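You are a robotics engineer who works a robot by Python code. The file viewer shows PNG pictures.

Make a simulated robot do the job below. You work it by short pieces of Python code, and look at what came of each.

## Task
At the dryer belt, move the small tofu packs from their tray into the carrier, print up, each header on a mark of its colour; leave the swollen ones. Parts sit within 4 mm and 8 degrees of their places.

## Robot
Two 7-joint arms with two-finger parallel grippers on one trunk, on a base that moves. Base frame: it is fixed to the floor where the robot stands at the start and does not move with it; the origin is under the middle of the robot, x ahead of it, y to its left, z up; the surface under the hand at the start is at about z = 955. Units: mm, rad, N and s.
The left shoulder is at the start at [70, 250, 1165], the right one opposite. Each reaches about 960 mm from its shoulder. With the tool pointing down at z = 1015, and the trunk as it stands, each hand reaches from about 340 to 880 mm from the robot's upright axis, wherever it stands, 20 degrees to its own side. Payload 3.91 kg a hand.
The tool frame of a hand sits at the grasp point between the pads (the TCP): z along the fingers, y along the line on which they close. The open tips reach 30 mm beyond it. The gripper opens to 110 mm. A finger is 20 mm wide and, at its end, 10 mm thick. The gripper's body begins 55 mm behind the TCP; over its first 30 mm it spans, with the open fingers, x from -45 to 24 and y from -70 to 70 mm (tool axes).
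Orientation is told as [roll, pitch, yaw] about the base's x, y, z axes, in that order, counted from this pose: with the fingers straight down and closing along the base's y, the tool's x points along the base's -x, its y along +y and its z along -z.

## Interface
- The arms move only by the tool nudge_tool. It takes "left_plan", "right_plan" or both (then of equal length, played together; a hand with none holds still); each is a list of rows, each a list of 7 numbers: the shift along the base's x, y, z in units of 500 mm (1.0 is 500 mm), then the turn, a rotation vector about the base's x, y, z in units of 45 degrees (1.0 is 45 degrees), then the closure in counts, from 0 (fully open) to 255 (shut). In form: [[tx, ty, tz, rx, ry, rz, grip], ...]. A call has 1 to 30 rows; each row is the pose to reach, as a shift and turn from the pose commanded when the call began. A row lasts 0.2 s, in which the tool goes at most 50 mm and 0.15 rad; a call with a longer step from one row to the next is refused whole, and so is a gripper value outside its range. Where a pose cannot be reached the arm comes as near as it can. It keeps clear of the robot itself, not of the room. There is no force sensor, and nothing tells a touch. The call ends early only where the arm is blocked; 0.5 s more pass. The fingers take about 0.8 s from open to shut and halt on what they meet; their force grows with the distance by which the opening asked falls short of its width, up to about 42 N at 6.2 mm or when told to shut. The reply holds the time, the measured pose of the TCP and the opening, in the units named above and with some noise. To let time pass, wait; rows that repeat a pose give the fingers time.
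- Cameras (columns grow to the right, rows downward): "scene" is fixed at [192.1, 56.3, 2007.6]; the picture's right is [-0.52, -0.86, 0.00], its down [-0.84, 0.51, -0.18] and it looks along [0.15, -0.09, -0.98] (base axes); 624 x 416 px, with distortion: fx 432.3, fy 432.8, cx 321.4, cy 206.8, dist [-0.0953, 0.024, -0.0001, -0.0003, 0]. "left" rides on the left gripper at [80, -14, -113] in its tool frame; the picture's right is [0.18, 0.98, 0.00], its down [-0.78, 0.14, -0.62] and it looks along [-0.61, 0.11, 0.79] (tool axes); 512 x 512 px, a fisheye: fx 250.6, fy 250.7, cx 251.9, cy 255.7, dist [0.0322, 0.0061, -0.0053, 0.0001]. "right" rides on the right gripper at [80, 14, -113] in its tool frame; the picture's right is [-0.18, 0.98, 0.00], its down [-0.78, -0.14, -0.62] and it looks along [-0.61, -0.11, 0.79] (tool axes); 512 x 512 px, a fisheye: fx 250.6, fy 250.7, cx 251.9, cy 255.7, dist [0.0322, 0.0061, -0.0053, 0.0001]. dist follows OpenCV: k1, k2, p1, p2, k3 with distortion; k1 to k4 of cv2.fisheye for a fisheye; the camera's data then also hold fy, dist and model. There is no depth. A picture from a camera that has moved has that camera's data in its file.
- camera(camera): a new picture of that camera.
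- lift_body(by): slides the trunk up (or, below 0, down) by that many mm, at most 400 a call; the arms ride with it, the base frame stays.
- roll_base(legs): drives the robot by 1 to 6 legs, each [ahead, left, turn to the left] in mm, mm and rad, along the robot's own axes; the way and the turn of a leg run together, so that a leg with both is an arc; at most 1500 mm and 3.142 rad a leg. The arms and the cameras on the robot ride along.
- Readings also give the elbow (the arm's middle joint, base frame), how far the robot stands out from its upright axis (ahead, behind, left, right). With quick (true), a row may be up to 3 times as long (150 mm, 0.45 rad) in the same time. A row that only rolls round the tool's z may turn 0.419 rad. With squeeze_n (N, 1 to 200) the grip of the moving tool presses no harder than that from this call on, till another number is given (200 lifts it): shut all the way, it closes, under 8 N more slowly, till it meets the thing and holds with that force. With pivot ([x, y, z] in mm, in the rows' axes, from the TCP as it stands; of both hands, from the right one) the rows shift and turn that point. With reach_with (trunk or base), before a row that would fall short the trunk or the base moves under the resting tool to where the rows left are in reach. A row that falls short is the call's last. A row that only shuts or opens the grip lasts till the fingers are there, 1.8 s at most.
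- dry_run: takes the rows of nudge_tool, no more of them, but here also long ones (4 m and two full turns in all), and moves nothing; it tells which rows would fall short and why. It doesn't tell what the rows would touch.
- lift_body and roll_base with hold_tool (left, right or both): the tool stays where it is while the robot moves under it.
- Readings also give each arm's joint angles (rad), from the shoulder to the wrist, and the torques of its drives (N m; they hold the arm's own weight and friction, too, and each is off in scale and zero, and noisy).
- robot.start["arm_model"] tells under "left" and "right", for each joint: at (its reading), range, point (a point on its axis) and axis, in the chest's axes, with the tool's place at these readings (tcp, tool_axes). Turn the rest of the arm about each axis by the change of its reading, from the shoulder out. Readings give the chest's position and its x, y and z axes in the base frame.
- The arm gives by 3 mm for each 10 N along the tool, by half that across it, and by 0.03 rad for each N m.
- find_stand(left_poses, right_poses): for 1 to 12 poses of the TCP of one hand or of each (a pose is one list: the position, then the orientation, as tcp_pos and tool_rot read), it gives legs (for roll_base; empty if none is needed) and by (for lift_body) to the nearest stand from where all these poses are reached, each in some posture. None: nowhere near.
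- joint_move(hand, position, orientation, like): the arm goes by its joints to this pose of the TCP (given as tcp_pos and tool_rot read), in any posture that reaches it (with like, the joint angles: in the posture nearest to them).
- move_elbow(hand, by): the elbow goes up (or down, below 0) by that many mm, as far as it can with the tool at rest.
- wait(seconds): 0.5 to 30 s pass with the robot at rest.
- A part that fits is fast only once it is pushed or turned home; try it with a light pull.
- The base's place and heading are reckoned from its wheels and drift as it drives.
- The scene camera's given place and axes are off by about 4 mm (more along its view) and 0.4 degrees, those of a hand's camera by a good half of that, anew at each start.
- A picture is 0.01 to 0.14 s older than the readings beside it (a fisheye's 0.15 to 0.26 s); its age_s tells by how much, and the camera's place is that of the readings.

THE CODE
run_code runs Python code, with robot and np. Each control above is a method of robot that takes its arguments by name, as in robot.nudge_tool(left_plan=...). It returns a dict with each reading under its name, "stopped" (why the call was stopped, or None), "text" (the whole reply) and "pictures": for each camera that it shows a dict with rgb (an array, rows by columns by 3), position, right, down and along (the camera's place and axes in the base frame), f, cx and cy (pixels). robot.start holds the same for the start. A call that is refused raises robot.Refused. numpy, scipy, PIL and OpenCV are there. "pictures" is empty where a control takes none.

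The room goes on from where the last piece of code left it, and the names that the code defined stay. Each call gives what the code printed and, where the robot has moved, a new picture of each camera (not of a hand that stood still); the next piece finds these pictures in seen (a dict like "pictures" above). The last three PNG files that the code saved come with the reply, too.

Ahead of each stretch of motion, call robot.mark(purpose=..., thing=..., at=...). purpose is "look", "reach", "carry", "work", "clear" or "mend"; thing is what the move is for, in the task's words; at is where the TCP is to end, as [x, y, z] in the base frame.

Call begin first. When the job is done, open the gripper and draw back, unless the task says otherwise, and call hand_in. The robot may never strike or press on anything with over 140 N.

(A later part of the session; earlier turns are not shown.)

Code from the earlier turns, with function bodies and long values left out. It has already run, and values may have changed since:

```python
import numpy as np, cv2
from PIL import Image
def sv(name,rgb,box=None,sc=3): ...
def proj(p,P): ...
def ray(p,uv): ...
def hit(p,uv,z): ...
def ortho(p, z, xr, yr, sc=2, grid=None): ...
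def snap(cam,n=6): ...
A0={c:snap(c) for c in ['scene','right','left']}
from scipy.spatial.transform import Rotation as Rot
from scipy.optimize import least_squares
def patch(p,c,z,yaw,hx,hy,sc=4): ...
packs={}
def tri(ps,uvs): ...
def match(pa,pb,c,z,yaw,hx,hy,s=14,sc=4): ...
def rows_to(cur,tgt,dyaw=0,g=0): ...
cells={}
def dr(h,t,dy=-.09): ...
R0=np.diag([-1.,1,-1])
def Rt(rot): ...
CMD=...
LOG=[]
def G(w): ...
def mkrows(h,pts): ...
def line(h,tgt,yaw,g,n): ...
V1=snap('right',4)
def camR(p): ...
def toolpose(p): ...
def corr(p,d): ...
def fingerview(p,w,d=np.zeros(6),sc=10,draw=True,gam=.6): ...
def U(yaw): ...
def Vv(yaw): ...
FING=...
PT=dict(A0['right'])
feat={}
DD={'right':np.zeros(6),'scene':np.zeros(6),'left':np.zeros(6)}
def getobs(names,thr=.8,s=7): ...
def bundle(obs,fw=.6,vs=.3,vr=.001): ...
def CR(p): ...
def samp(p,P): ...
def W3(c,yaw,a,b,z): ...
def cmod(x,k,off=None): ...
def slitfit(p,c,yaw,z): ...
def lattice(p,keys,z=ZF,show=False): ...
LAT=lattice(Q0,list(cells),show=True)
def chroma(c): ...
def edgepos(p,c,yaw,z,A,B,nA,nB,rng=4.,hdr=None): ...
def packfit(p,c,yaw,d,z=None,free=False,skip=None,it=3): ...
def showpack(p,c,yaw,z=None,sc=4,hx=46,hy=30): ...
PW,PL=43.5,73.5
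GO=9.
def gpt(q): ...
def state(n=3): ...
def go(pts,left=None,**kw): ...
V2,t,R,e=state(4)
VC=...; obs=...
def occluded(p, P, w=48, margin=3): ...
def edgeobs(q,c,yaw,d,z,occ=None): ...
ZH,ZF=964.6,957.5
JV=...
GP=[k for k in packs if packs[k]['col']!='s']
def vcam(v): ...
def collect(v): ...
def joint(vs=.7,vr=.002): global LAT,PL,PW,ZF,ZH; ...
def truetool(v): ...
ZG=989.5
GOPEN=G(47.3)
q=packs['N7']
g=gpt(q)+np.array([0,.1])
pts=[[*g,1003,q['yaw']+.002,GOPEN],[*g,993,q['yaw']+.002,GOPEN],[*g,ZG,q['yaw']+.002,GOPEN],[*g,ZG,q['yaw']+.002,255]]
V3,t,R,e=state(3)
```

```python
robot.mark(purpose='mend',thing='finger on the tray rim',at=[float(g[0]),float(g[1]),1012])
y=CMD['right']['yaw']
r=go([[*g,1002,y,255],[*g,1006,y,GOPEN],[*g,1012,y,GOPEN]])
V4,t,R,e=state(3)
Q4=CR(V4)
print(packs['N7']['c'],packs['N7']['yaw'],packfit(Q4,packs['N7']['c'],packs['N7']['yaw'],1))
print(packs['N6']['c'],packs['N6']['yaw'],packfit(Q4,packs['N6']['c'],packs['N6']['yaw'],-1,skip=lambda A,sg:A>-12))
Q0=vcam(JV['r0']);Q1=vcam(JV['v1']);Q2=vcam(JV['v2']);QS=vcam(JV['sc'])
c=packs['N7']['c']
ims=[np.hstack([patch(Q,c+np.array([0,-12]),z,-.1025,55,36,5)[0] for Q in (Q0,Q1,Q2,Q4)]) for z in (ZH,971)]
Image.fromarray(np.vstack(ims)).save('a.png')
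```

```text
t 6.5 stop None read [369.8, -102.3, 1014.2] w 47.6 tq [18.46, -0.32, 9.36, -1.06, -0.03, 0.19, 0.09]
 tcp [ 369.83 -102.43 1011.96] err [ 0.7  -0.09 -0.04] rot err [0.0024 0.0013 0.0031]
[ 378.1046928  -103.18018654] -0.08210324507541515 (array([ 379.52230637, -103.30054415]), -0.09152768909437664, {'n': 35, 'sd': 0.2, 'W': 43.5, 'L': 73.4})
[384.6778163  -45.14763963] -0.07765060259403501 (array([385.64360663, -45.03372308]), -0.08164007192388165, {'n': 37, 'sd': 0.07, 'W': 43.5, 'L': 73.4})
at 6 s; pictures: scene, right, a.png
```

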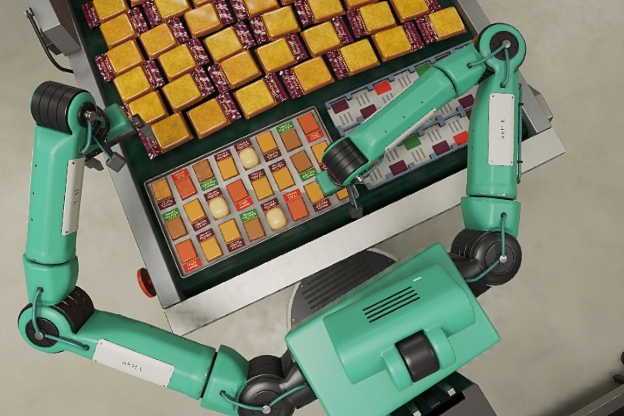

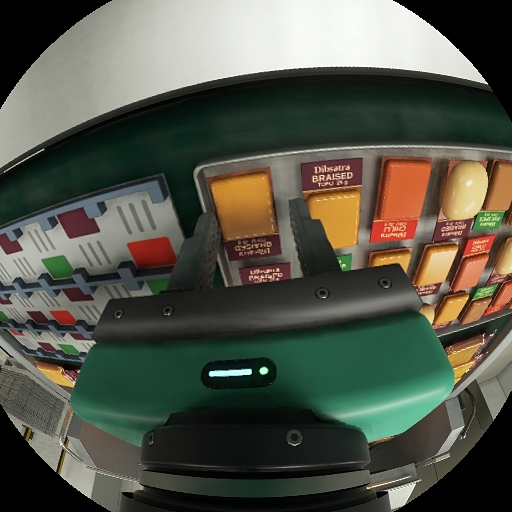

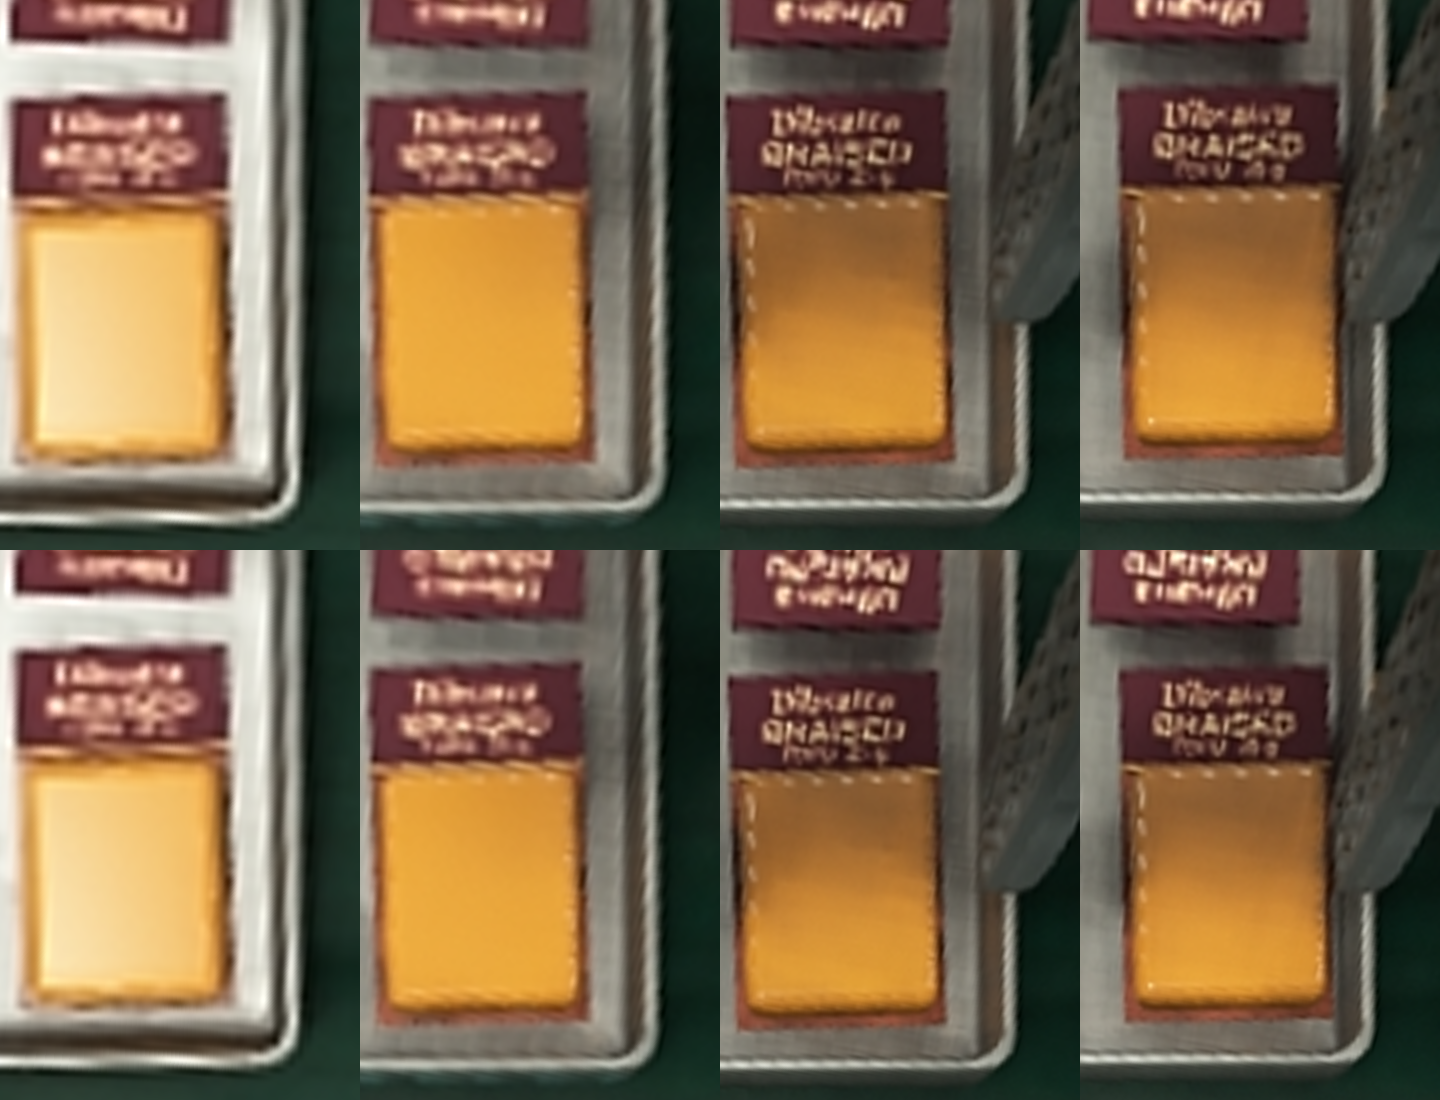

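```python
q=packs['N7']
f=packfit(Q4,q['c']+np.array([0,-7]),q['yaw'],1); print('N7 now',f)
Q3=CR(V3); f3=packfit(Q3,q['c']+np.array([0,-7]),q['yaw'],1); t3,R3=toolpose(V3)
print('V3',f3,'pack centre in tool',R3.T@(np.r_[f3[0],ZH]-t3))
q['c0']=q['c'].copy(); q['c']=f[0]-np.array([.9,.1]); q['yaw']=f[1]
left_in=set(packs)
def gaps(k,go_=None):
    q=packs[k]; g=q['c']-q['d']*(GO if go_ is None else go_)*U(q['yaw']); out=[]
    for sg in(1,-1):
        n=k[0]+str(int(k[1])-sg)
        if n not in packs: out.append(np.nan); continue
        if n not in left_in: out.append(50.); continue
        o=packs[n]; w=PW
        pts=[g+U(q['yaw'])*a+Vv(q['yaw'])*sg*PW/2 for a in(-10,10)]
        out.append(min(abs((p_-o['c'])@Vv(o['yaw']))-w/2 for p_ in pts))
    return np.array(out)
# swollen packs: place from their film at its own height
ims=[]
for k in ['F4','M2','N4']:
    q=packs[k]; h=q['c']+27*U(-.1)
    Y,mx=match(Q0,QS,h,972,-.1,11,24); T,e=tri([Q0,QS],[proj(Q0,[*h,972]),proj(QS,Y)])
    f=packfit(QS,q['c']+np.array([0,-2]),-.1,1,z=T[2]); print(k,T,f); q['c'],q['yaw']=f[0],f[1]; q['z']=T[2]
    ims+= [showpack(Q,q['c'],q['yaw'],T[2]) for Q in (QS,Q0)]
Image.fromarray(np.hstack(ims)).save('a.png')
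for k in GP: print(k,np.round(packs[k]['c'],1),round(packs[k]['yaw'],3),np.round(gaps(k),1))
```

```text
N7 now (array([ 379.02011411, -109.28401345]), -0.09079135232536399, {'n': 88, 'sd': 0.26, 'W': 43.5, 'L': 73.4})
V3 (array([ 378.65534314, -107.73991906]), -0.08036150502420485, {'n': 91, 'sd': 0.22, 'W': 43.5, 'L': 73.4}) pack centre in tool [-9.11838556 -0.61423841 38.56846345]
F4 [591.4649629   50.90099932 972.91522708] (array([563.43942844,  51.14700957]), -0.0809732392035748, {'n': 61, 'sd': 0.09, 'W': 43.5, 'L': 73.4})
M2 [517.55856624 174.81087094 977.41783459] (array([489.62535608, 176.31955641]), -0.08195277493484823, {'n': 87, 'sd': 0.17, 'W': 43.5, 'L': 73.4})
N4 [422.45404637  69.2442897  971.32533205] (array([395.26035391,  68.8590501 ]), -0.08296711860275499, {'n': 93, 'sd': 0.16, 'W': 43.5, 'L': 73.4})
F0 [587.6 282. ] -0.122 [ nan 13.5]
F1 [580.6 224.6] -0.077 [14.4 12.7]
F2 [574.9 168.1] -0.106 [13.2 15.5]
F3 [568.5 109.4] -0.138 [14.9 15. ]
F5 [557.8  -5.4] -0.111 [13.3 14.9]
F6 [551.5 -63.4] -0.112 [14.9 15.4]
F7 [ 544.8 -121.9] -0.083 [14.9  nan]
M0 [503.3 291.6] -0.087 [nan 14.]
M1 [498.3 234.3] -0.047 [13.3 15. ]
M3 [485.3 119.1] -0.056 [13.4 15.7]
M4 [479.1  60.2] -0.127 [14.4 13.8]
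M5 [473.2   3.2] -0.112 [13.8 15.7]
M6 [467.8 -55.8] -0.047 [14.6 12.8]
M7 [ 462.4 -111.9] -0.107 [12.8  nan]
N0 [420.3 299.1] -0.103 [ nan 13.6]
N1 [413.  241.9] -0.077 [14.1 13.8]
N2 [408.4 183.8] -0.125 [14.8 12.8]
N3 [402.1 127.9] -0.14 [12.5 15.8]
N5 [390.4  11.3] -0.152 [13.  13.2]
N6 [384.7 -45.1] -0.078 [11.8 21.1]
N7 [ 378.1 -109.4] -0.091 [20.8  nan]
at 6 s; pictures: a.png
```

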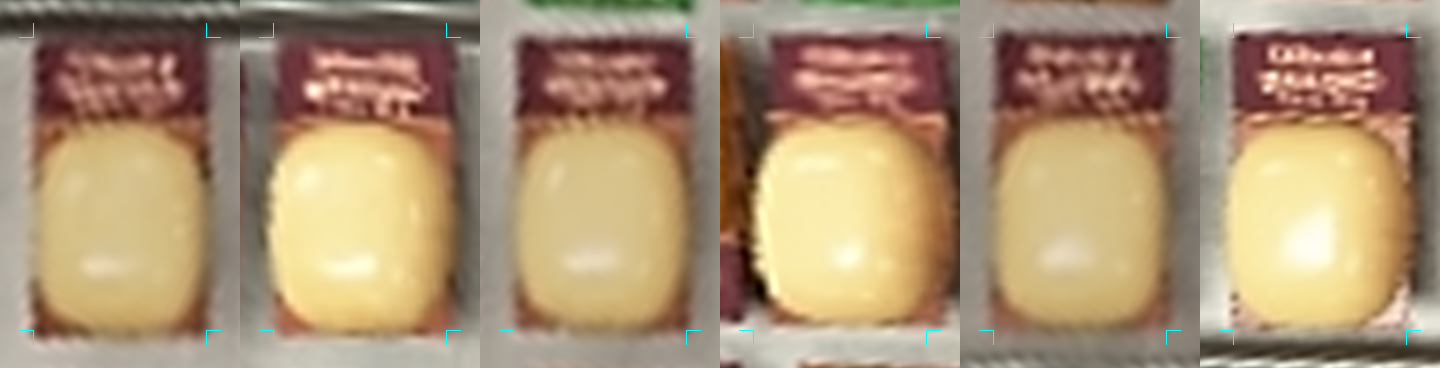

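```python
ZT,ZHOV=1034.,1018.
def arc(tgt,yaw,g,zend=None,zt=None,vmax=46.):
    zend=ZHOV if zend is None else zend; zt=ZT if zt is None else zt
    c=CMD['right']; p0=c['p'].copy(); pts=[]; z0=p0[2]
    if z0<1005: z0+=19; pts.append([p0[0],p0[1],z0,c['yaw'],c['g']])
    d=np.array(tgt[:2])-p0[:2]; D=np.linalg.norm(d); dy=yaw-c['yaw']
    n=4
    while True:
        w=np.minimum(np.minimum(np.array([.14,.55]+[1]*40)[:n],np.array([.13,.55]+[1]*40)[:n][::-1]),1)
        if D/w.sum()*w.max()<=vmax and abs(dy)/w.sum()*w.max()<=.145: break
        n+=1
    s=np.cumsum(w)/w.sum()
    zs=np.full(n,zt); zs[0]=min(zt-4,z0+20); zs[-2]=zt-3; zs[-1]=zend
    for si,z in zip(s,zs): pts.append([*(p0[:2]+d*si),z,c['yaw']+dy*si,c['g']+(g-c['g'])*si])
    return pts
def packfit(q,c,yaw,d,z=None,occ=None,it=3,freez=False):
    z=ZH if z is None else z; c=np.array(c,float)
    for _ in range(it):
        O=edgeobs(q,c,yaw,d,z,occ)
        if len(O)<15: return c,yaw,dict(n=len(O),sd=9,z=z)
        X=np.array([o[0] for o in O]); ax=np.array([o[1] for o in O]); sg=np.array([o[2] for o in O]); cp=q['position']
        def res(x):
            Y=cp[:2]+(X[:,:2]-cp[:2])*((z+x[3]-cp[2])/(z-cp[2])); D=Y-c-x[:2]; a=D@U(yaw+x[2]); b=D@Vv(yaw+x[2])
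            return np.r_[np.where(ax==1,sg*b-PW/2,sg*a-PL/2)-.1,x[:2]*.02,x[3]*(.05 if freez else 50)]
        s=least_squares(res,np.zeros(4),loss='cauchy',f_scale=.4); c=c+s.x[:2]; yaw+=s.x[2]; z+=s.x[3]
    return c,float(yaw),dict(n=len(O),nl=int(((ax==1)&(sg>0)).sum()),nr=int(((ax==1)&(sg<0)).sum()),ne=int((ax==0).sum()),sd=round(float(np.median(np.abs(s.fun))),2),z=round(float(z),1))
def hovercheck(k,n=3,w=47.5):
    p,t,R,e=state(n); q=packs[k]; Q=CR(p)
    occ=lambda P:occluded(p,P,w,1.5)
    f=packfit(Q,q['c'],q['yaw'],q['d'],occ=occ,freez=True)
    # pack as the command frame sees it: reading noise drops out of the difference
    sh=CMD['right']['p']-t
    c=f[0]+sh[:2]; yaw=f[1]+CMD['right']['yaw']-e[2]
    print(' pack',k,'seen-map',np.round(c-q['c'],2),round(yaw-q['yaw'],4),'z',round(f[2]['z']+sh[2],1),f[2])
    return p,c,yaw,f
k='M5'; q=packs[k]
robot.mark(purpose='reach',thing='small tofu pack with plum header',at=[*map(float,gpt(q)),ZG])
r=go(arc(gpt(q),q['yaw'],GOPEN))
V5,c,yaw,f=hovercheck(k)
sv('a.png',V5['rgb'],(150,110,370,300),5)
```

```text
t 8.0 stop None read [465.8, 4.4, 1017.3] w 47.6 tq [23.22, 0.92, 10.89, -0.71, -0.12, 0.23, 0.1]
 tcp [ 466.44    2.35 1017.43] err [ 2.17 -1.86 -0.57] rot err [-0.0004  0.0022 -0.    ]
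 pack M5 seen-map [0.67 2.71] 0.0197 z 959.2 {'n': 77, 'nl': 14, 'nr': 26, 'ne': 37, 'sd': 0.15, 'z': 958.6}
at 8 s; pictures: scene, right, a.png
```

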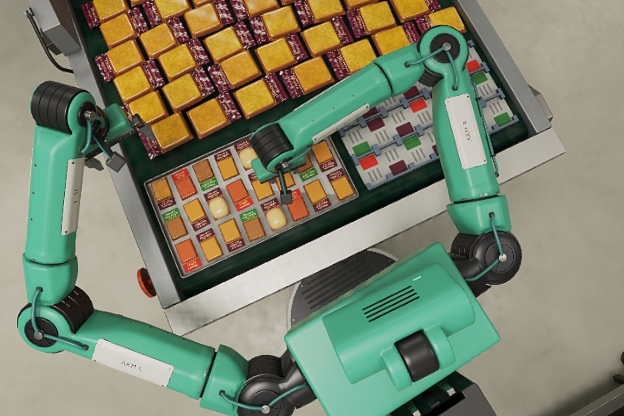

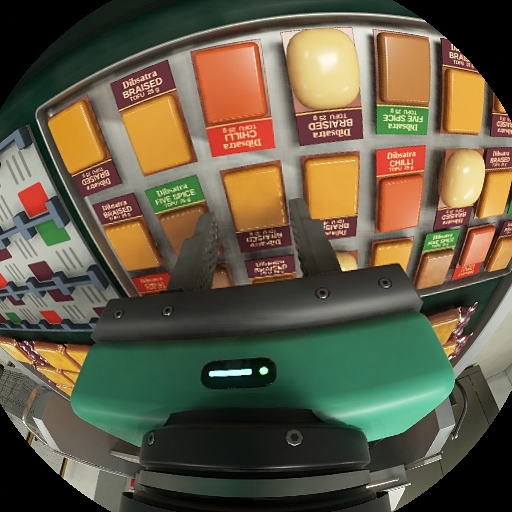

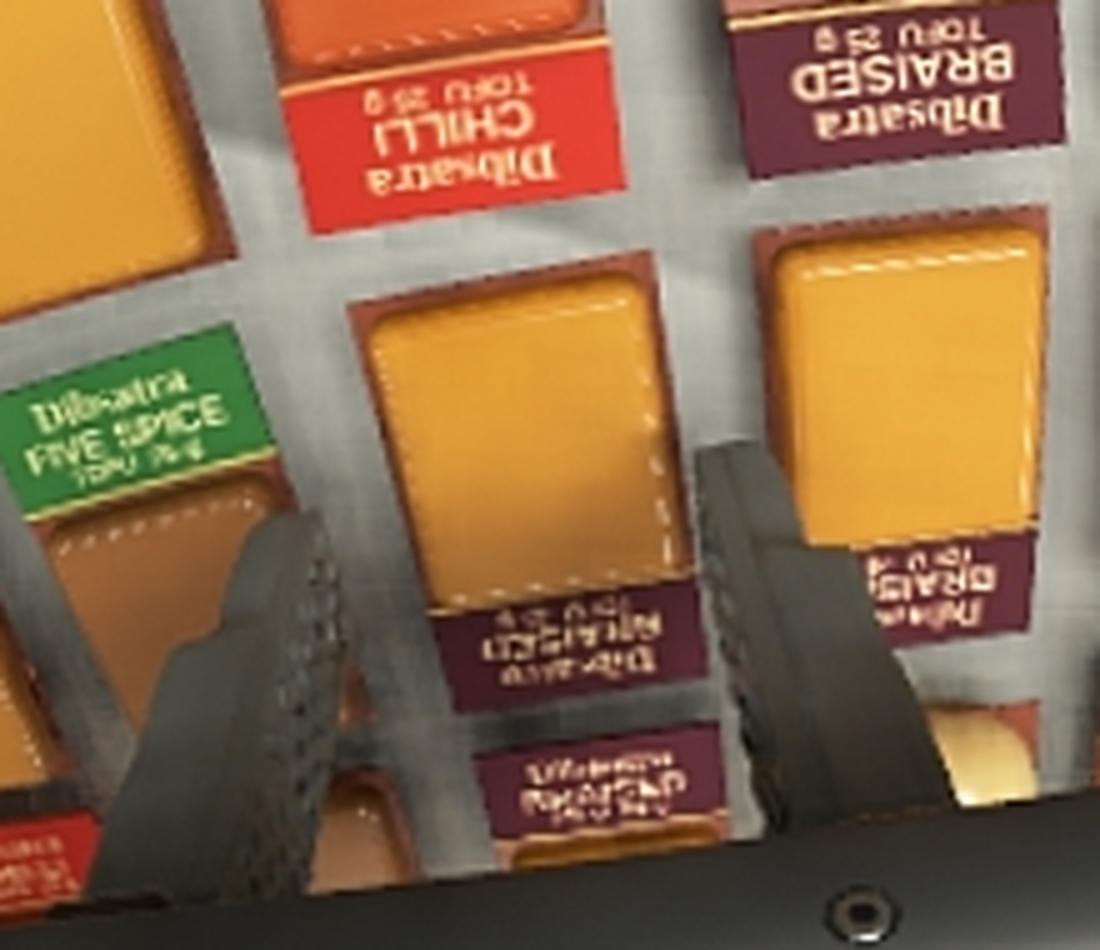

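```python
JV['v5']=dict(cam='right',p=V5,w=47.5,packs=[k for k in GP if k!='N7'],cells=[],d=np.zeros(6))
JV['v4']=dict(cam='right',p=V4,w=47.5,packs=[k for k in GP if k!='N7'],cells=['N0','N1','N2','N3','M2','M3'],d=np.zeros(6))
n7=dict(packs['N7']); packs['N7']['c']=packs['N7']['c0'].copy(); packs['N7']['yaw']=-.082
for it in range(2):
    for m in ['v4','v5']: collect(JV[m])
    joint(vs=.9,vr=.002)
packs['N7']['c'],packs['N7']['yaw']=n7['c'],n7['yaw']
for m in ['r0','v1','v2','v4','v5']: print(m,truetool(JV[m]))
print(CMD['right'])
Q5=vcam(JV['v5'])
for k in ['M5','M4','M6','N5','N6']:
    q=packs[k]; print(k,q['c'],q['yaw'],packfit(Q5,q['c'],q['yaw'],q['d'],occ=lambda P:occluded(V5,P,47.5,1.5)))
Image.fromarray(np.hstack([showpack(Q5,packs[k]['c'],packs[k]['yaw'],sc=8) for k in ['M5','N5','N6']])).save('a.png')
```

```text
r0 [ 0.3168  0.4555  0.2678 -0.0018  0.0009  0.0002  0.0564]
sc [-0.      0.     -0.      0.      0.     -0.      0.0396]
v1 [ 0.2883 -0.8321  1.4237  0.0006  0.0011 -0.0001  0.1488]
v2 [-0.1761  0.4987  0.0916  0.0012 -0.003  -0.0012  0.1812]
v5 [-0.6487  0.4958 -3.3726 -0.0003  0.0001  0.0011  0.1454]
v4 [-0.1486 -0.6556 -0.0649  0.0008 -0.0009 -0.0003  0.4606]
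{'er0': (1608, 0.25), 'sr0': (42, 0.29), 'esc': (1859, 0.25), 'ssc': (26, 0.4), 'ev1': (643, 0.38), 'sv1': (16, 0.3), 'ev2': (274, 0.56), 'sv2': (12, 0.44), 'ev5': (602, 0.41), 'ev4': (180, 0.36), 'sv4': (12, 0.24)}
right [-0.3471  0.9721  0.4712  0.0016 -0.0011 -0.0013] scene [-2.5809  4.3899 -1.1358  0.0035  0.0013 -0.0005]
ZH ZF W L [962.18 956.14  43.49  73.45] [1.18 1.2  0.23 0.29] LAT [ 433.607  -393.0752   -0.1022   83.2589   62.1809   13.9109]
r0 [ 0.3271  0.3565  0.251  -0.0018  0.0013  0.0002  0.047 ]
sc [-0.      0.     -0.      0.      0.     -0.      0.0321]
v1 [ 0.2023 -1.0457  1.4034 -0.0001  0.0016  0.0002  0.1413]
v2 [-0.3169  0.4618  0.0719  0.0009 -0.0022 -0.001   0.1787]
v5 [-0.2449  0.9522 -3.8852  0.0008 -0.0023  0.0005  0.1397]
v4 [-0.2451 -0.7216 -0.0521  0.0005 -0.0002 -0.0004  0.4212]
{'er0': (1608, 0.26), 'sr0': (42, 0.33), 'esc': (1859, 0.25), 'ssc': (26, 0.44), 'ev1': (643, 0.36), 'sv1': (16, 0.28), 'ev2': (274, 0.57), 'sv2': (12, 0.46), 'ev5': (661, 0.44), 'ev4': (180, 0.38), 'sv4': (12, 0.17)}
right [-0.2532  0.9334  0.4485  0.0014 -0.0016 -0.0015] scene [-2.7068  4.9386 -0.7066  0.004   0.0014 -0.0006]
ZH ZF W L [962.29 956.21  43.5   73.45] [1.18 1.2  0.22 0.28] LAT [ 433.6439 -393.0074   -0.102    83.2493   62.1758   13.9017]
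r0 (array([ 479.18435227, -146.10663206, 1275.06745712]), array([ 0.00043778, -0.00070353,  0.00124185]))
v1 (array([ 365.58198018, -104.21521544, 1098.97660992]), array([-0.00361677, -0.00217934, -0.08524359]))
v2 (array([ 368.43934797, -101.40584222, 1015.83283289]), array([-0.00295093,  0.00172467, -0.08675351]))
v4 (array([ 369.11736864, -102.5380138 , 1011.52023693]), array([ 0.0020145 ,  0.00189078, -0.07682198]))
v5 (array([ 464.6374302 ,    2.31961113, 1021.01848865]), array([-0.00174348,  0.00330893, -0.1135188 ]))
{'p': array([ 464.27243975,    4.21570948, 1018.        ]), 'yaw': np.float64(-0.11167254232647057), 'g': np.float64(145.35000000000002)}
M5 [474.01012494   3.71593784] -0.10390802789535633 (array([474.2119327 ,   3.93610244]), -0.09379675528454533, {'n': 78, 'nl': 14, 'nr': 26, 'ne': 38, 'sd': 0.15, 'z': 962.3})
M4 [479.94338309  60.81778937] -0.13138346349950714 (array([480.07965647,  60.98862819]), -0.13229094647163323, {'n': 71, 'nl': 32, 'nr': 14, 'ne': 25, 'sd': 0.17, 'z': 962.3})
M6 [468.34151065 -55.43230304] -0.049399245252579674 (array([468.29508779, -55.3670873 ]), -0.04893591606265944, {'n': 38, 'nl': 11, 'nr': 8, 'ne': 19, 'sd': 0.09, 'z': 962.3})
N5 [390.96085266  11.52266559] -0.14682219627306364 (array([390.9851223 ,  11.50736112]), -0.1448341371054152, {'n': 102, 'nl': 32, 'nr': 32, 'ne': 38, 'sd': 0.13, 'z': 962.3})
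N6 [385.21630135 -44.97020378] -0.07991460471887099 (array([385.15058762, -45.04800737]), -0.08585574902820714, {'n': 78, 'nl': 32, 'nr': 8, 'ne': 38, 'sd': 0.09, 'z': 962.3})
at 8 s; pictures: a.png
```

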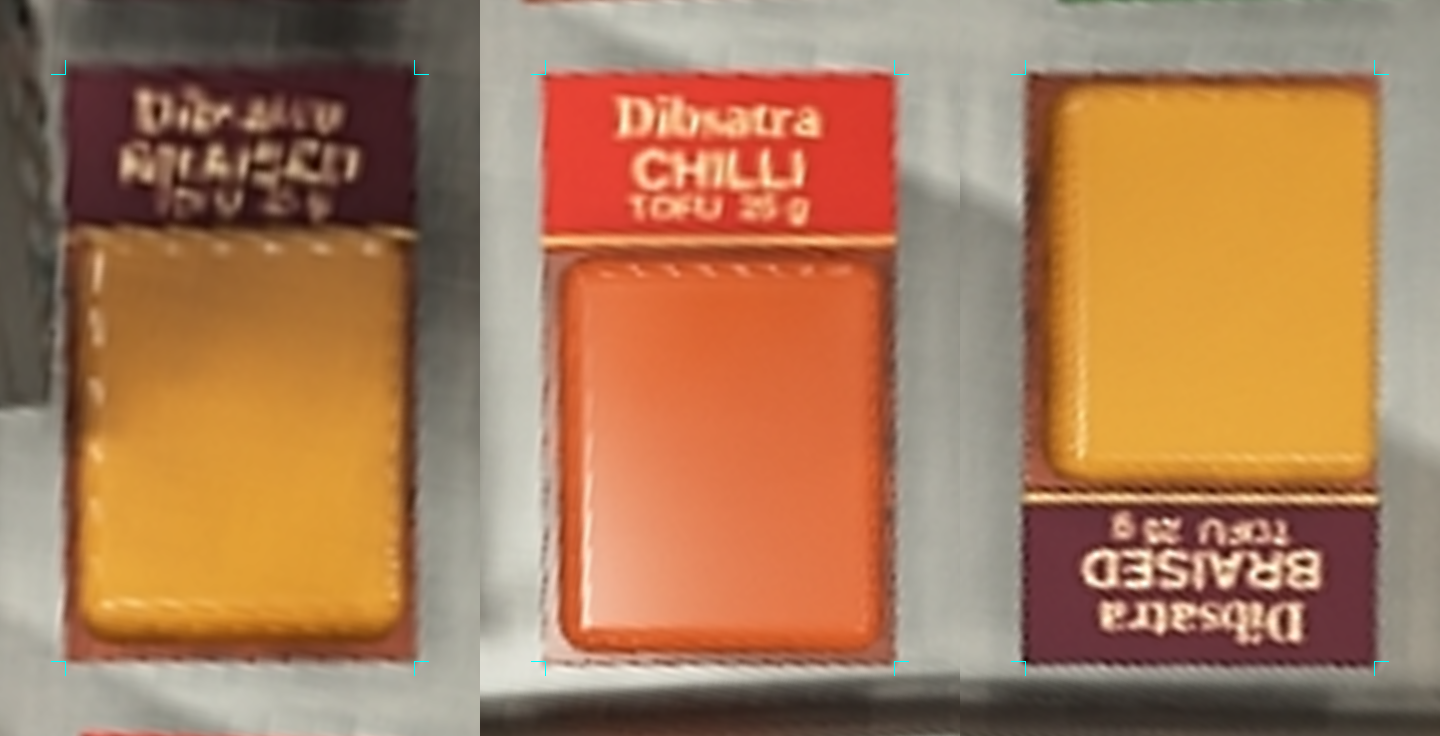

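```python
def locate(p,w=47.5,pk=None,cl=(),d0=None,it=2):
    v=dict(cam='right',p=p,w=w,packs=[k for k in GP if k in left_in] if pk is None else pk,cells=list(cl),d=np.zeros(6) if d0 is None else d0)
    base=CR(p); b0=0
    for _ in range(it):
        collect(v); PK=np.array([np.r_[packs[k]['c'],packs[k]['yaw']] for k in GP])[v['meta'][:,0]]
        def res(x):
            q=corr(base,x[:6]); out=[x[:3]/2,x[3:6]/.003,[(x[6]-.15)/.1]]
            if len(v['ray']):
                d=v['ray']@np.array([q['right'],q['down'],q['along']]); tt=(ZH-q['position'][2])/d[:,2]; D=q['position'][:2]+d[:,:2]*tt[:,None]-PK[:,:2]
                a=D[:,0]*np.cos(PK[:,2])+D[:,1]*np.sin(PK[:,2]); b=-D[:,0]*np.sin(PK[:,2])+D[:,1]*np.cos(PK[:,2])
                out.append((np.where(v['meta'][:,1]==1,v['meta'][:,2]*b-PW/2,v['meta'][:,2]*a-PL/2)/(tt/q['f'])-x[6])/.5)
            if len(v['cells']): out.append(((proj(q,np.array([[*cmod(LAT,k),ZF] for k in v['cells']]))-v['suv'])/.15).ravel())
            return np.concatenate(out)
        s=least_squares(res,np.r_[v['d'],.15],loss='soft_l1',x_scale='jac'); v['d']=s.x[:6]
    t,e=truetool(v); v['t']=t; v['e']=e
    print(' located',np.round(t,2),'err',np.round(t-CMD['right']['p'],2),'rot err',np.round(e-[0,0,CMD['right']['yaw']],4),'n',len(v['ray']),len(v['cells']),'res',round(float(np.median(np.abs(s.fun))),2))
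    return v
print(seen['right']['age_s'],seen['right']['position']); locate(seen['right'])
for i in range(3):
    p=robot.camera(camera='right')['pictures']['right']; print(p['age_s'],p['position']); locate(p)
locate(V5);
```

```text
0.218 [ 388.8   25.6 1130.9]
 located [ 464.63    2.4  1021.13] err [ 0.35 -1.82  3.13] rot err [-0.0032  0.0043 -0.0028] n 739 0 res 0.49
0.218 [ 388.8   25.6 1130.9]
 located [ 464.62    2.38 1021.16] err [ 0.35 -1.84  3.16] rot err [-0.0029  0.0043 -0.0027] n 742 0 res 0.44
0.218 [ 388.8   25.6 1130.9]
 located [ 464.65    2.38 1021.12] err [ 0.37 -1.83  3.12] rot err [-0.003   0.0046 -0.0027] n 741 0 res 0.45
0.218 [ 388.8   25.6 1130.9]
 located [ 464.64    2.38 1021.14] err [ 0.37 -1.83  3.14] rot err [-0.003   0.0046 -0.0028] n 741 0 res 0.46
 located [ 464.64    2.39 1021.13] err [ 0.37 -1.82  3.13] rot err [-0.0031  0.0045 -0.0027] n 740 0 res 0.47
at 8 s; pictures: none, as the robot has not moved
```

```python
r=robot.wait(seconds=0.5); print(r['time_s'],r['right_tcp_pos'],r['right_tool_rot'],r['chest position'],r['right_joint angles'])
print([(l[1]['chest position'],l[1]['right_joint angles']) for l in LOG[-2:]])
V6,t,R,e=state(3); v6=locate(V6)
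```

```text
8.5 [465.5, 4.5, 1017.6] [0.001, 0.002, -0.114] [5.5, 1.3, 1165.0] [1.77, 0.346, -1.66, 1.946, -1.407, 1.48, -1.443]
[([3.9, 1.0, 1162.6], [1.791, 0.634, -1.653, 2.356, -1.414, 1.478, -1.356]), ([5.7, 1.1, 1165.0], [1.77, 0.346, -1.662, 1.944, -1.405, 1.482, -1.443])]
 tcp [ 466.23    2.39 1017.63] err [ 1.95 -1.82 -0.37] rot err [0.0008 0.0008 0.0002]
 located [ 465.64    2.88 1017.65] err [ 1.36 -1.33 -0.35] rot err [ 0.0012  0.0007 -0.0018] n 740 0 res 0.45
at 9 s; pictures: scene
```

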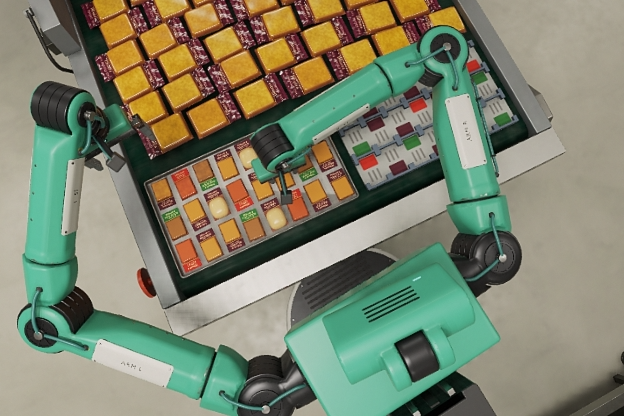

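```python
JV['v5']=dict(cam='right',p=V6,w=47.5,packs=[k for k in GP if k!='N7'],cells=[],d=v6['d'])
packs['N7']['c']=packs['N7']['c0'].copy(); packs['N7']['yaw']=-.082
collect(JV['v5']); joint(vs=.5,vr=.0015)
packs['N7']['c'],packs['N7']['yaw']=n7['c'],n7['yaw']
v6=locate(V6); q=packs['M5']
f=packfit(vcam(v6),q['c'],q['yaw'],q['d'],occ=lambda P:occluded(V6,P,47.5,1.5)); print(f,q['c'],q['yaw'])
q['c']=f[0]; q['yaw']=.6*f[1]+.4*q['yaw']
ZG=989.
err=v6['t']-CMD['right']['p']
g=gpt(q)-.8*err[:2]; y=q['yaw']; print(g,y)
r=go([[*g,1008,y,GOPEN],[*g,997,y,GOPEN],[*g,991,y,GOPEN],[*g,ZG,y,GOPEN]])
V7,t,R,e=state(3); v7=locate(V7)
print('want',gpt(q))
sv('a.png',V7['rgb'],(150,110,370,300),5)
```

```text
r0 [ 0.1692  0.423   0.1607 -0.0016  0.0008  0.0002  0.0375]
sc [-0.      0.     -0.      0.      0.      0.      0.0257]
v1 [ 0.2128 -0.6392  1.3284  0.0003  0.0011  0.0001  0.1271]
v2 [-0.3218  0.7571 -0.0687  0.0004 -0.0026 -0.001   0.1562]
v5 [ 0.0343 -0.0259 -0.4709  0.0002 -0.0003  0.0017  0.1782]
v4 [-0.2449 -0.3109 -0.1938  0.0006 -0.0007 -0.0005  0.3966]
{'er0': (1608, 0.27), 'sr0': (42, 0.35), 'esc': (1859, 0.26), 'ssc': (26, 0.42), 'ev1': (643, 0.36), 'sv1': (16, 0.32), 'ev2': (274, 0.58), 'sv2': (12, 0.43), 'ev5': (662, 0.42), 'ev4': (180, 0.37), 'sv4': (12, 0.19)}
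right [-0.2652  0.8385  0.3944  0.0007 -0.0017 -0.0005] scene [-2.4931  4.7182 -0.0703  0.0041  0.0013  0.0005]
ZH ZF W L [962.9  956.81  43.49  73.42] [0.88 0.91 0.2  0.24] LAT [ 433.3371 -392.8372   -0.1033   83.1578   62.0989   13.8905]
 located [ 465.89    2.51 1018.02] err [ 1.62 -1.7   0.02] rot err [ 0.001   0.0015 -0.0021] n 738 0 res 0.47
(array([474.20346613,   3.51507508]), -0.09945589712381557, {'n': 78, 'nl': 16, 'nr': 24, 'ne': 38, 'sd': 0.13, 'z': 962.9}) [474.11049117   3.35991815] -0.10692327235738167
[463.9577937    5.79683723] -0.102442847217242
t 9.7 stop None read [465.0, 6.9, 989.8] w 47.6 tq [22.81, 0.05, 10.85, -0.95, -0.05, 0.18, 0.13]
 tcp [463.94   6.69 989.06] err [-0.02  0.9   0.06] rot err [-0.0015  0.0008 -0.003 ]
 located [464.71   5.47 989.98] err [ 0.75 -0.33  0.98] rot err [-0.0016  0.0066 -0.0033] n 591 0 res 0.57
want [465.25065026   4.43544892]
at 10 s; pictures: scene, right, a.png
```

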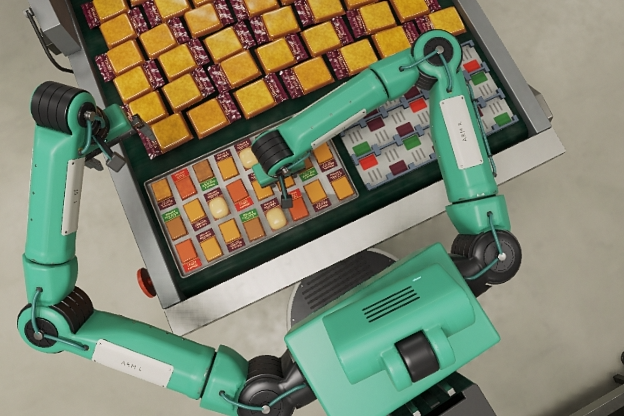

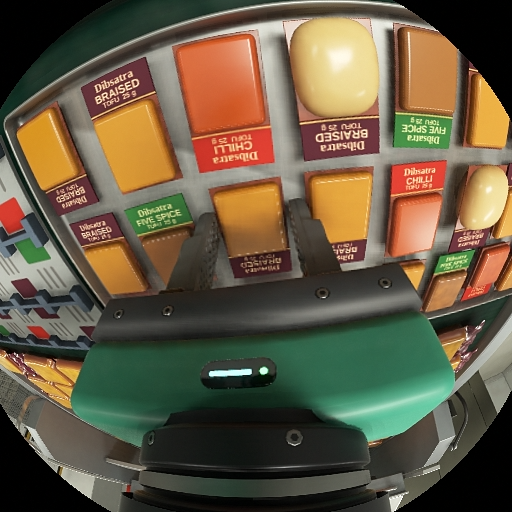

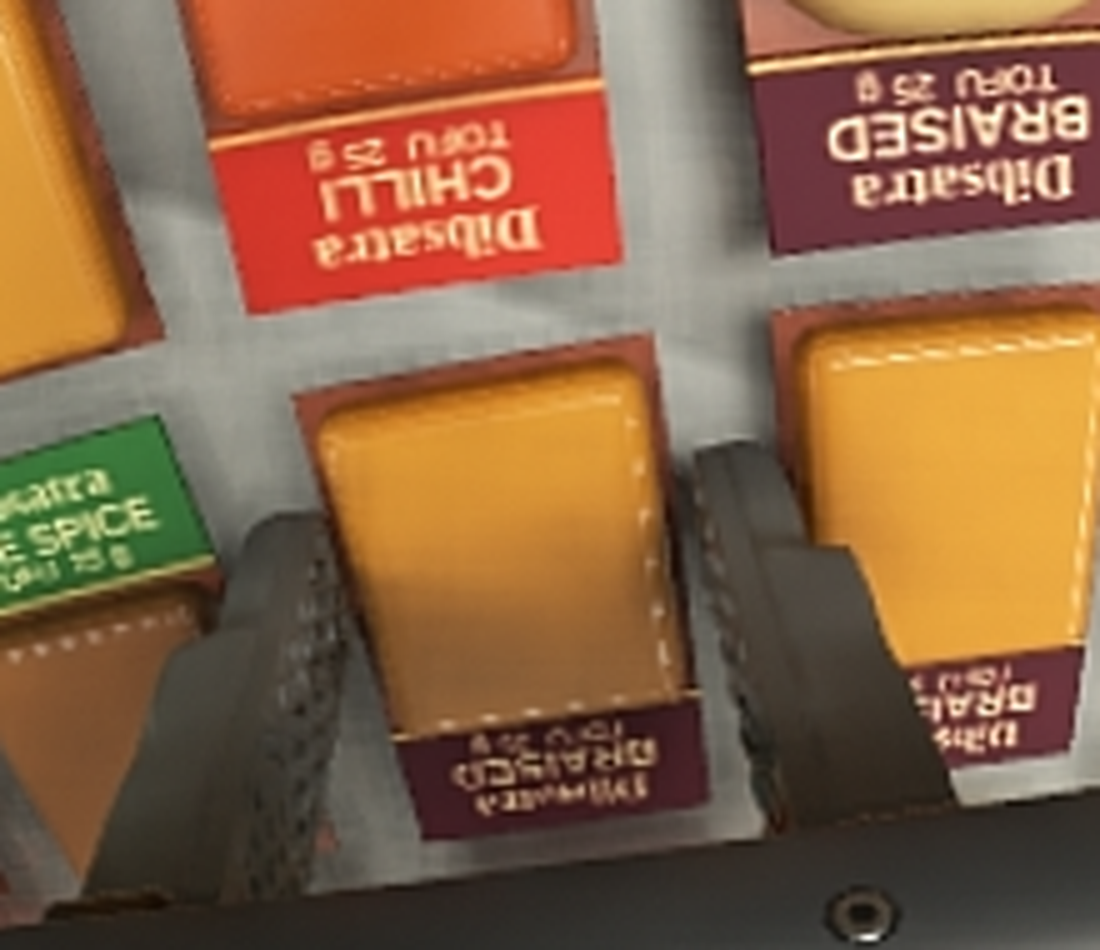

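```python
c=CMD['right']
r=go([[*c['p'],c['yaw'],255]],squeeze_n=10)
V8,t,R,e=state(3)
def toolcam(p):
    # the camera in a frame that rides with the hand: x, y as the base's at yaw 0, z up, origin at the TCP
    m=corr(PT,DD['right']); q=dict(p)
    for a in ['position','right','down','along']: q[a]=R0@m[a]
    return q
def inhand(p,d,z=-26.5,w=42,c0=None,freez=False):
    q=toolcam(p); t,R=toolpose(p)
    occ=lambda P:occluded(p,t+(np.asarray(P)@R0.T)@R.T,w,.5)
    f=packfit(q,np.array([d*GO,0.]) if c0 is None else c0,0.,d,z=z,occ=occ,freez=freez)
    print(' in hand',np.round(f[0],2),round(f[1],4),f[2]); return f
left_in.discard('M5'); v8=locate(V8,w=42)
f=inhand(V8,1,ZH-v8['t'][2]); inhand(V8,1,ZH-v8['t'][2],freez=True)
Image.fromarray(showpack(toolcam(V8),f[0],f[1],f[2]['z'],sc=8,hy=40)).save('b.png')
sv('a.png',V8['rgb'],(150,110,370,300),5)
```

```text
t 10.5 stop None read [464.6, 7.1, 990.1] w 41.3 tq [24.22, -0.41, 11.15, -0.62, -0.04, 0.24, 0.06]
 tcp [464.26   6.85 990.51] err [0.31 1.05 1.51] rot err [-0.0029  0.003  -0.0034]
 located [464.93   5.77 989.1 ] err [ 0.98 -0.03  0.1 ] rot err [-0.0034  0.0067 -0.0031] n 544 0 res 0.64
 in hand [10.82 -0.02] 0.0041 {'n': 36, 'nl': 7, 'nr': 10, 'ne': 19, 'sd': 0.08, 'z': -26.2}
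 in hand [10.98 -0.11] 0.0032 {'n': 36, 'nl': 7, 'nr': 10, 'ne': 19, 'sd': 0.08, 'z': -26.6}
at 11 s; pictures: scene, right, b.png, a.png
```

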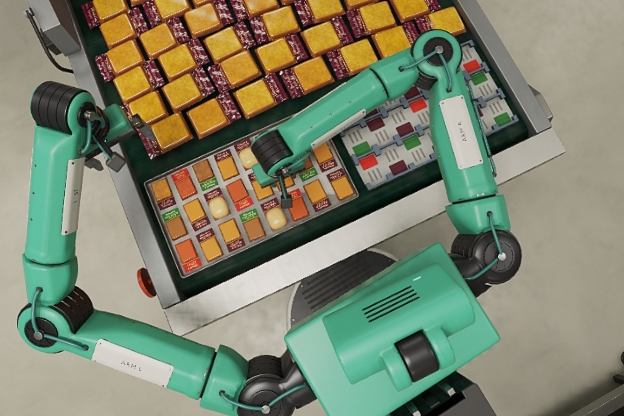

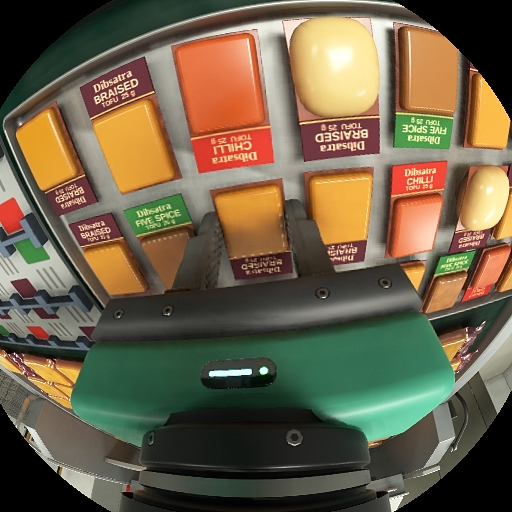

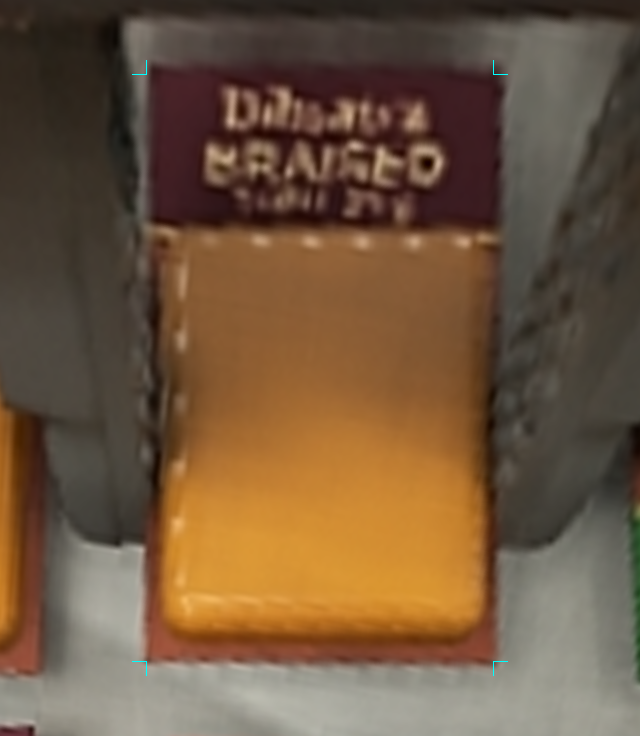

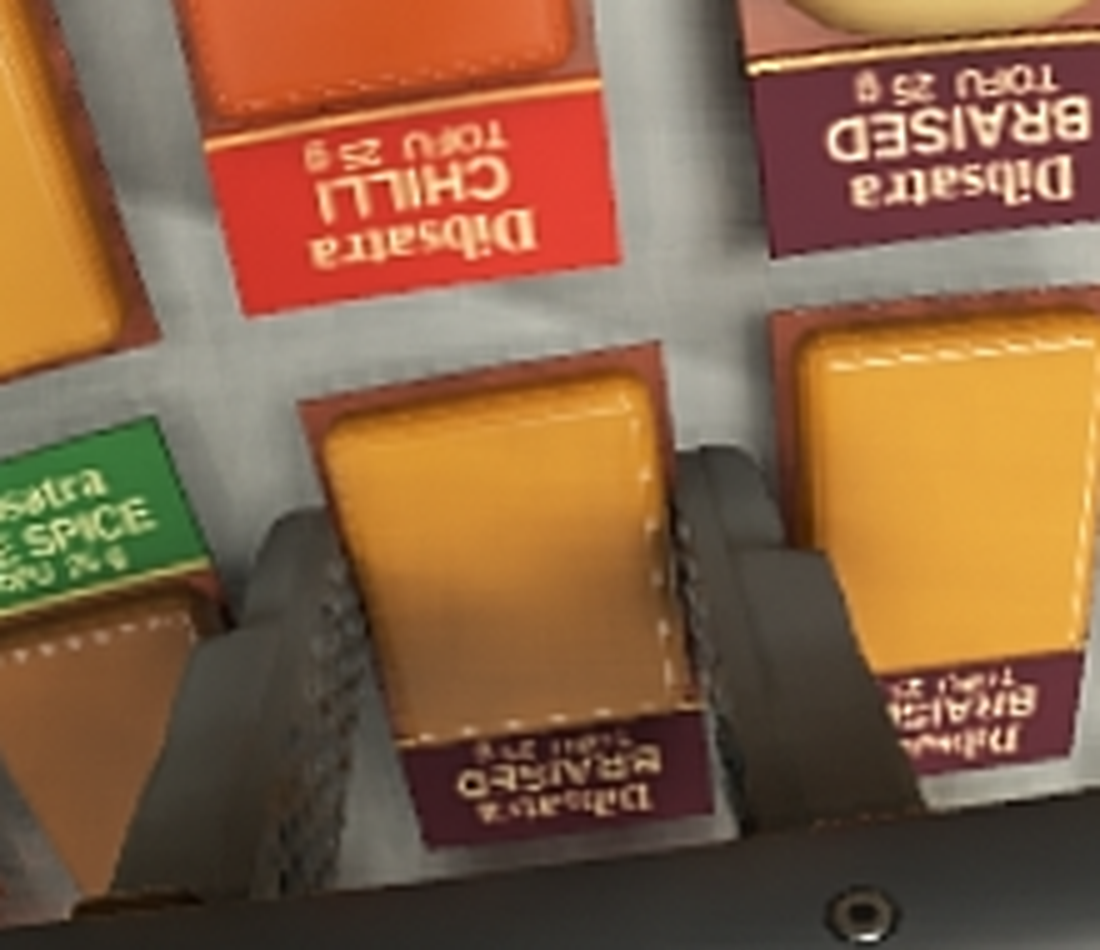

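```python
def arc(tgt,yaw,g,zend,zt=None,vmax=47.):
    zt=ZT if zt is None else zt
    c=CMD['right']; p0=c['p'].copy(); pts=[]; z0=p0[2]
    if z0<1005: z0+=19; pts.append([p0[0],p0[1],z0,c['yaw'],c['g']])
    d=np.array(tgt[:2])-p0[:2]; D=np.linalg.norm(d); dy=yaw-c['yaw']
    n=3
    while True:
        w=np.minimum(np.minimum(np.array([.16,.6]+[1]*40)[:n],np.array([.25,.7]+[1]*40)[:n][::-1]),1)
        if D/w.sum()*w.max()<=vmax and abs(dy)/w.sum()*w.max()<=.145: break
        n+=1
    s=np.cumsum(w)/w.sum()
    zs=np.full(n,zt); zs[0]=min(zt-4,z0+20); zs[-1]=zt-7
    for si,z in zip(s,zs): pts.append([*(p0[:2]+d*si),z,c['yaw']+dy*si,c['g']+(g-c['g'])*si])
    pts.append([*tgt[:2],zend,yaw,g])
    return pts
empty=set(cells); ZP=991.
def cellpose(ck,f):
    q=cells[ck]; y=q['yaw']-f[1]
    return q['c']-U(y)*f[0][0]-Vv(y)*f[0][1],y
def viscells(p,held=None,w=42):
    out=[]; Q=CR(p); t,R=toolpose(p)
    for k in sorted(empty):
        c=cmod(LAT,k); a,b=np.meshgrid([-18,0,18],[-19,0,19]); P=W3(c,LAT[2],a,b,ZF).reshape(-1,3)
        if occluded(p,P,w,2).any(): continue
        v=(Q['position']-P.mean(0))
        if abs(v[0])/v[2]>1.0 or abs(v[1])/v[2]>1.1: continue
        bad=False
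        # walls, placed packs and the held pack that stand in the line of sight
        for z,objs in ((972,[(cells[j]['c'],cells[j]['yaw']) for j in cells if j not in empty]),)+(((t[2]-26,[(t[:2]+U(CMD['right']['yaw'])*held,CMD['right']['yaw'])]),) if held is not None else ()):
            Y=P[:,:2]+(Q['position'][:2]-P[:,:2])*((z-ZF)/(Q['position'][2]-ZF))
            for cc,yy in objs:
                if ((np.abs((Y-cc)@U(yy))<PL/2+3)&(np.abs((Y-cc)@Vv(yy))<PW/2+3)).any(): bad=True
        Y=P[:,:2]+(Q['position'][:2]-P[:,:2])*(11/(Q['position'][2]-ZF))
        if np.abs((Y-cells[k]['c'])@U(LAT[2])).max()>39.5: bad=True
        if not bad: out.append(k)
    return out
ck='M1'; FH=f; tg,y=cellpose(ck,FH)
robot.mark(purpose='carry',thing='small tofu pack with plum header',at=[*map(float,tg),ZP])
r=go(arc(tg,y,255,1016))
V9,t,R,e=state(3); cl=viscells(V9,FH[0][0]); print(cl)
v9=locate(V9,w=42,pk=[],cl=cl); f=inhand(V9,1,FH[2]['z'],c0=FH[0])
sv('a.png',V9['rgb'],(100,60,420,300),4)
```

```text
t 13.7 stop None read [434.5, -266.8, 1017.0] w 41.4 tq [15.64, -2.71, 9.78, -0.43, -0.07, 0.25, 0.12]
 tcp [ 434.48 -267.44 1017.02] err [-0.91  0.68  1.02] rot err [-0.0008  0.0024  0.0027]
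['M3', 'N0', 'N1', 'N2', 'N3']
 located [ 434.06 -269.22 1016.87] err [-1.33 -1.1   0.87] rot err [-0.0008  0.0033  0.0029] n 0 5 res 0.2
 in hand [10.77  0.22] 0.0113 {'n': 36, 'nl': 7, 'nr': 10, 'ne': 19, 'sd': 0.11, 'z': -26.2}
at 14 s; pictures: scene, right, a.png
```

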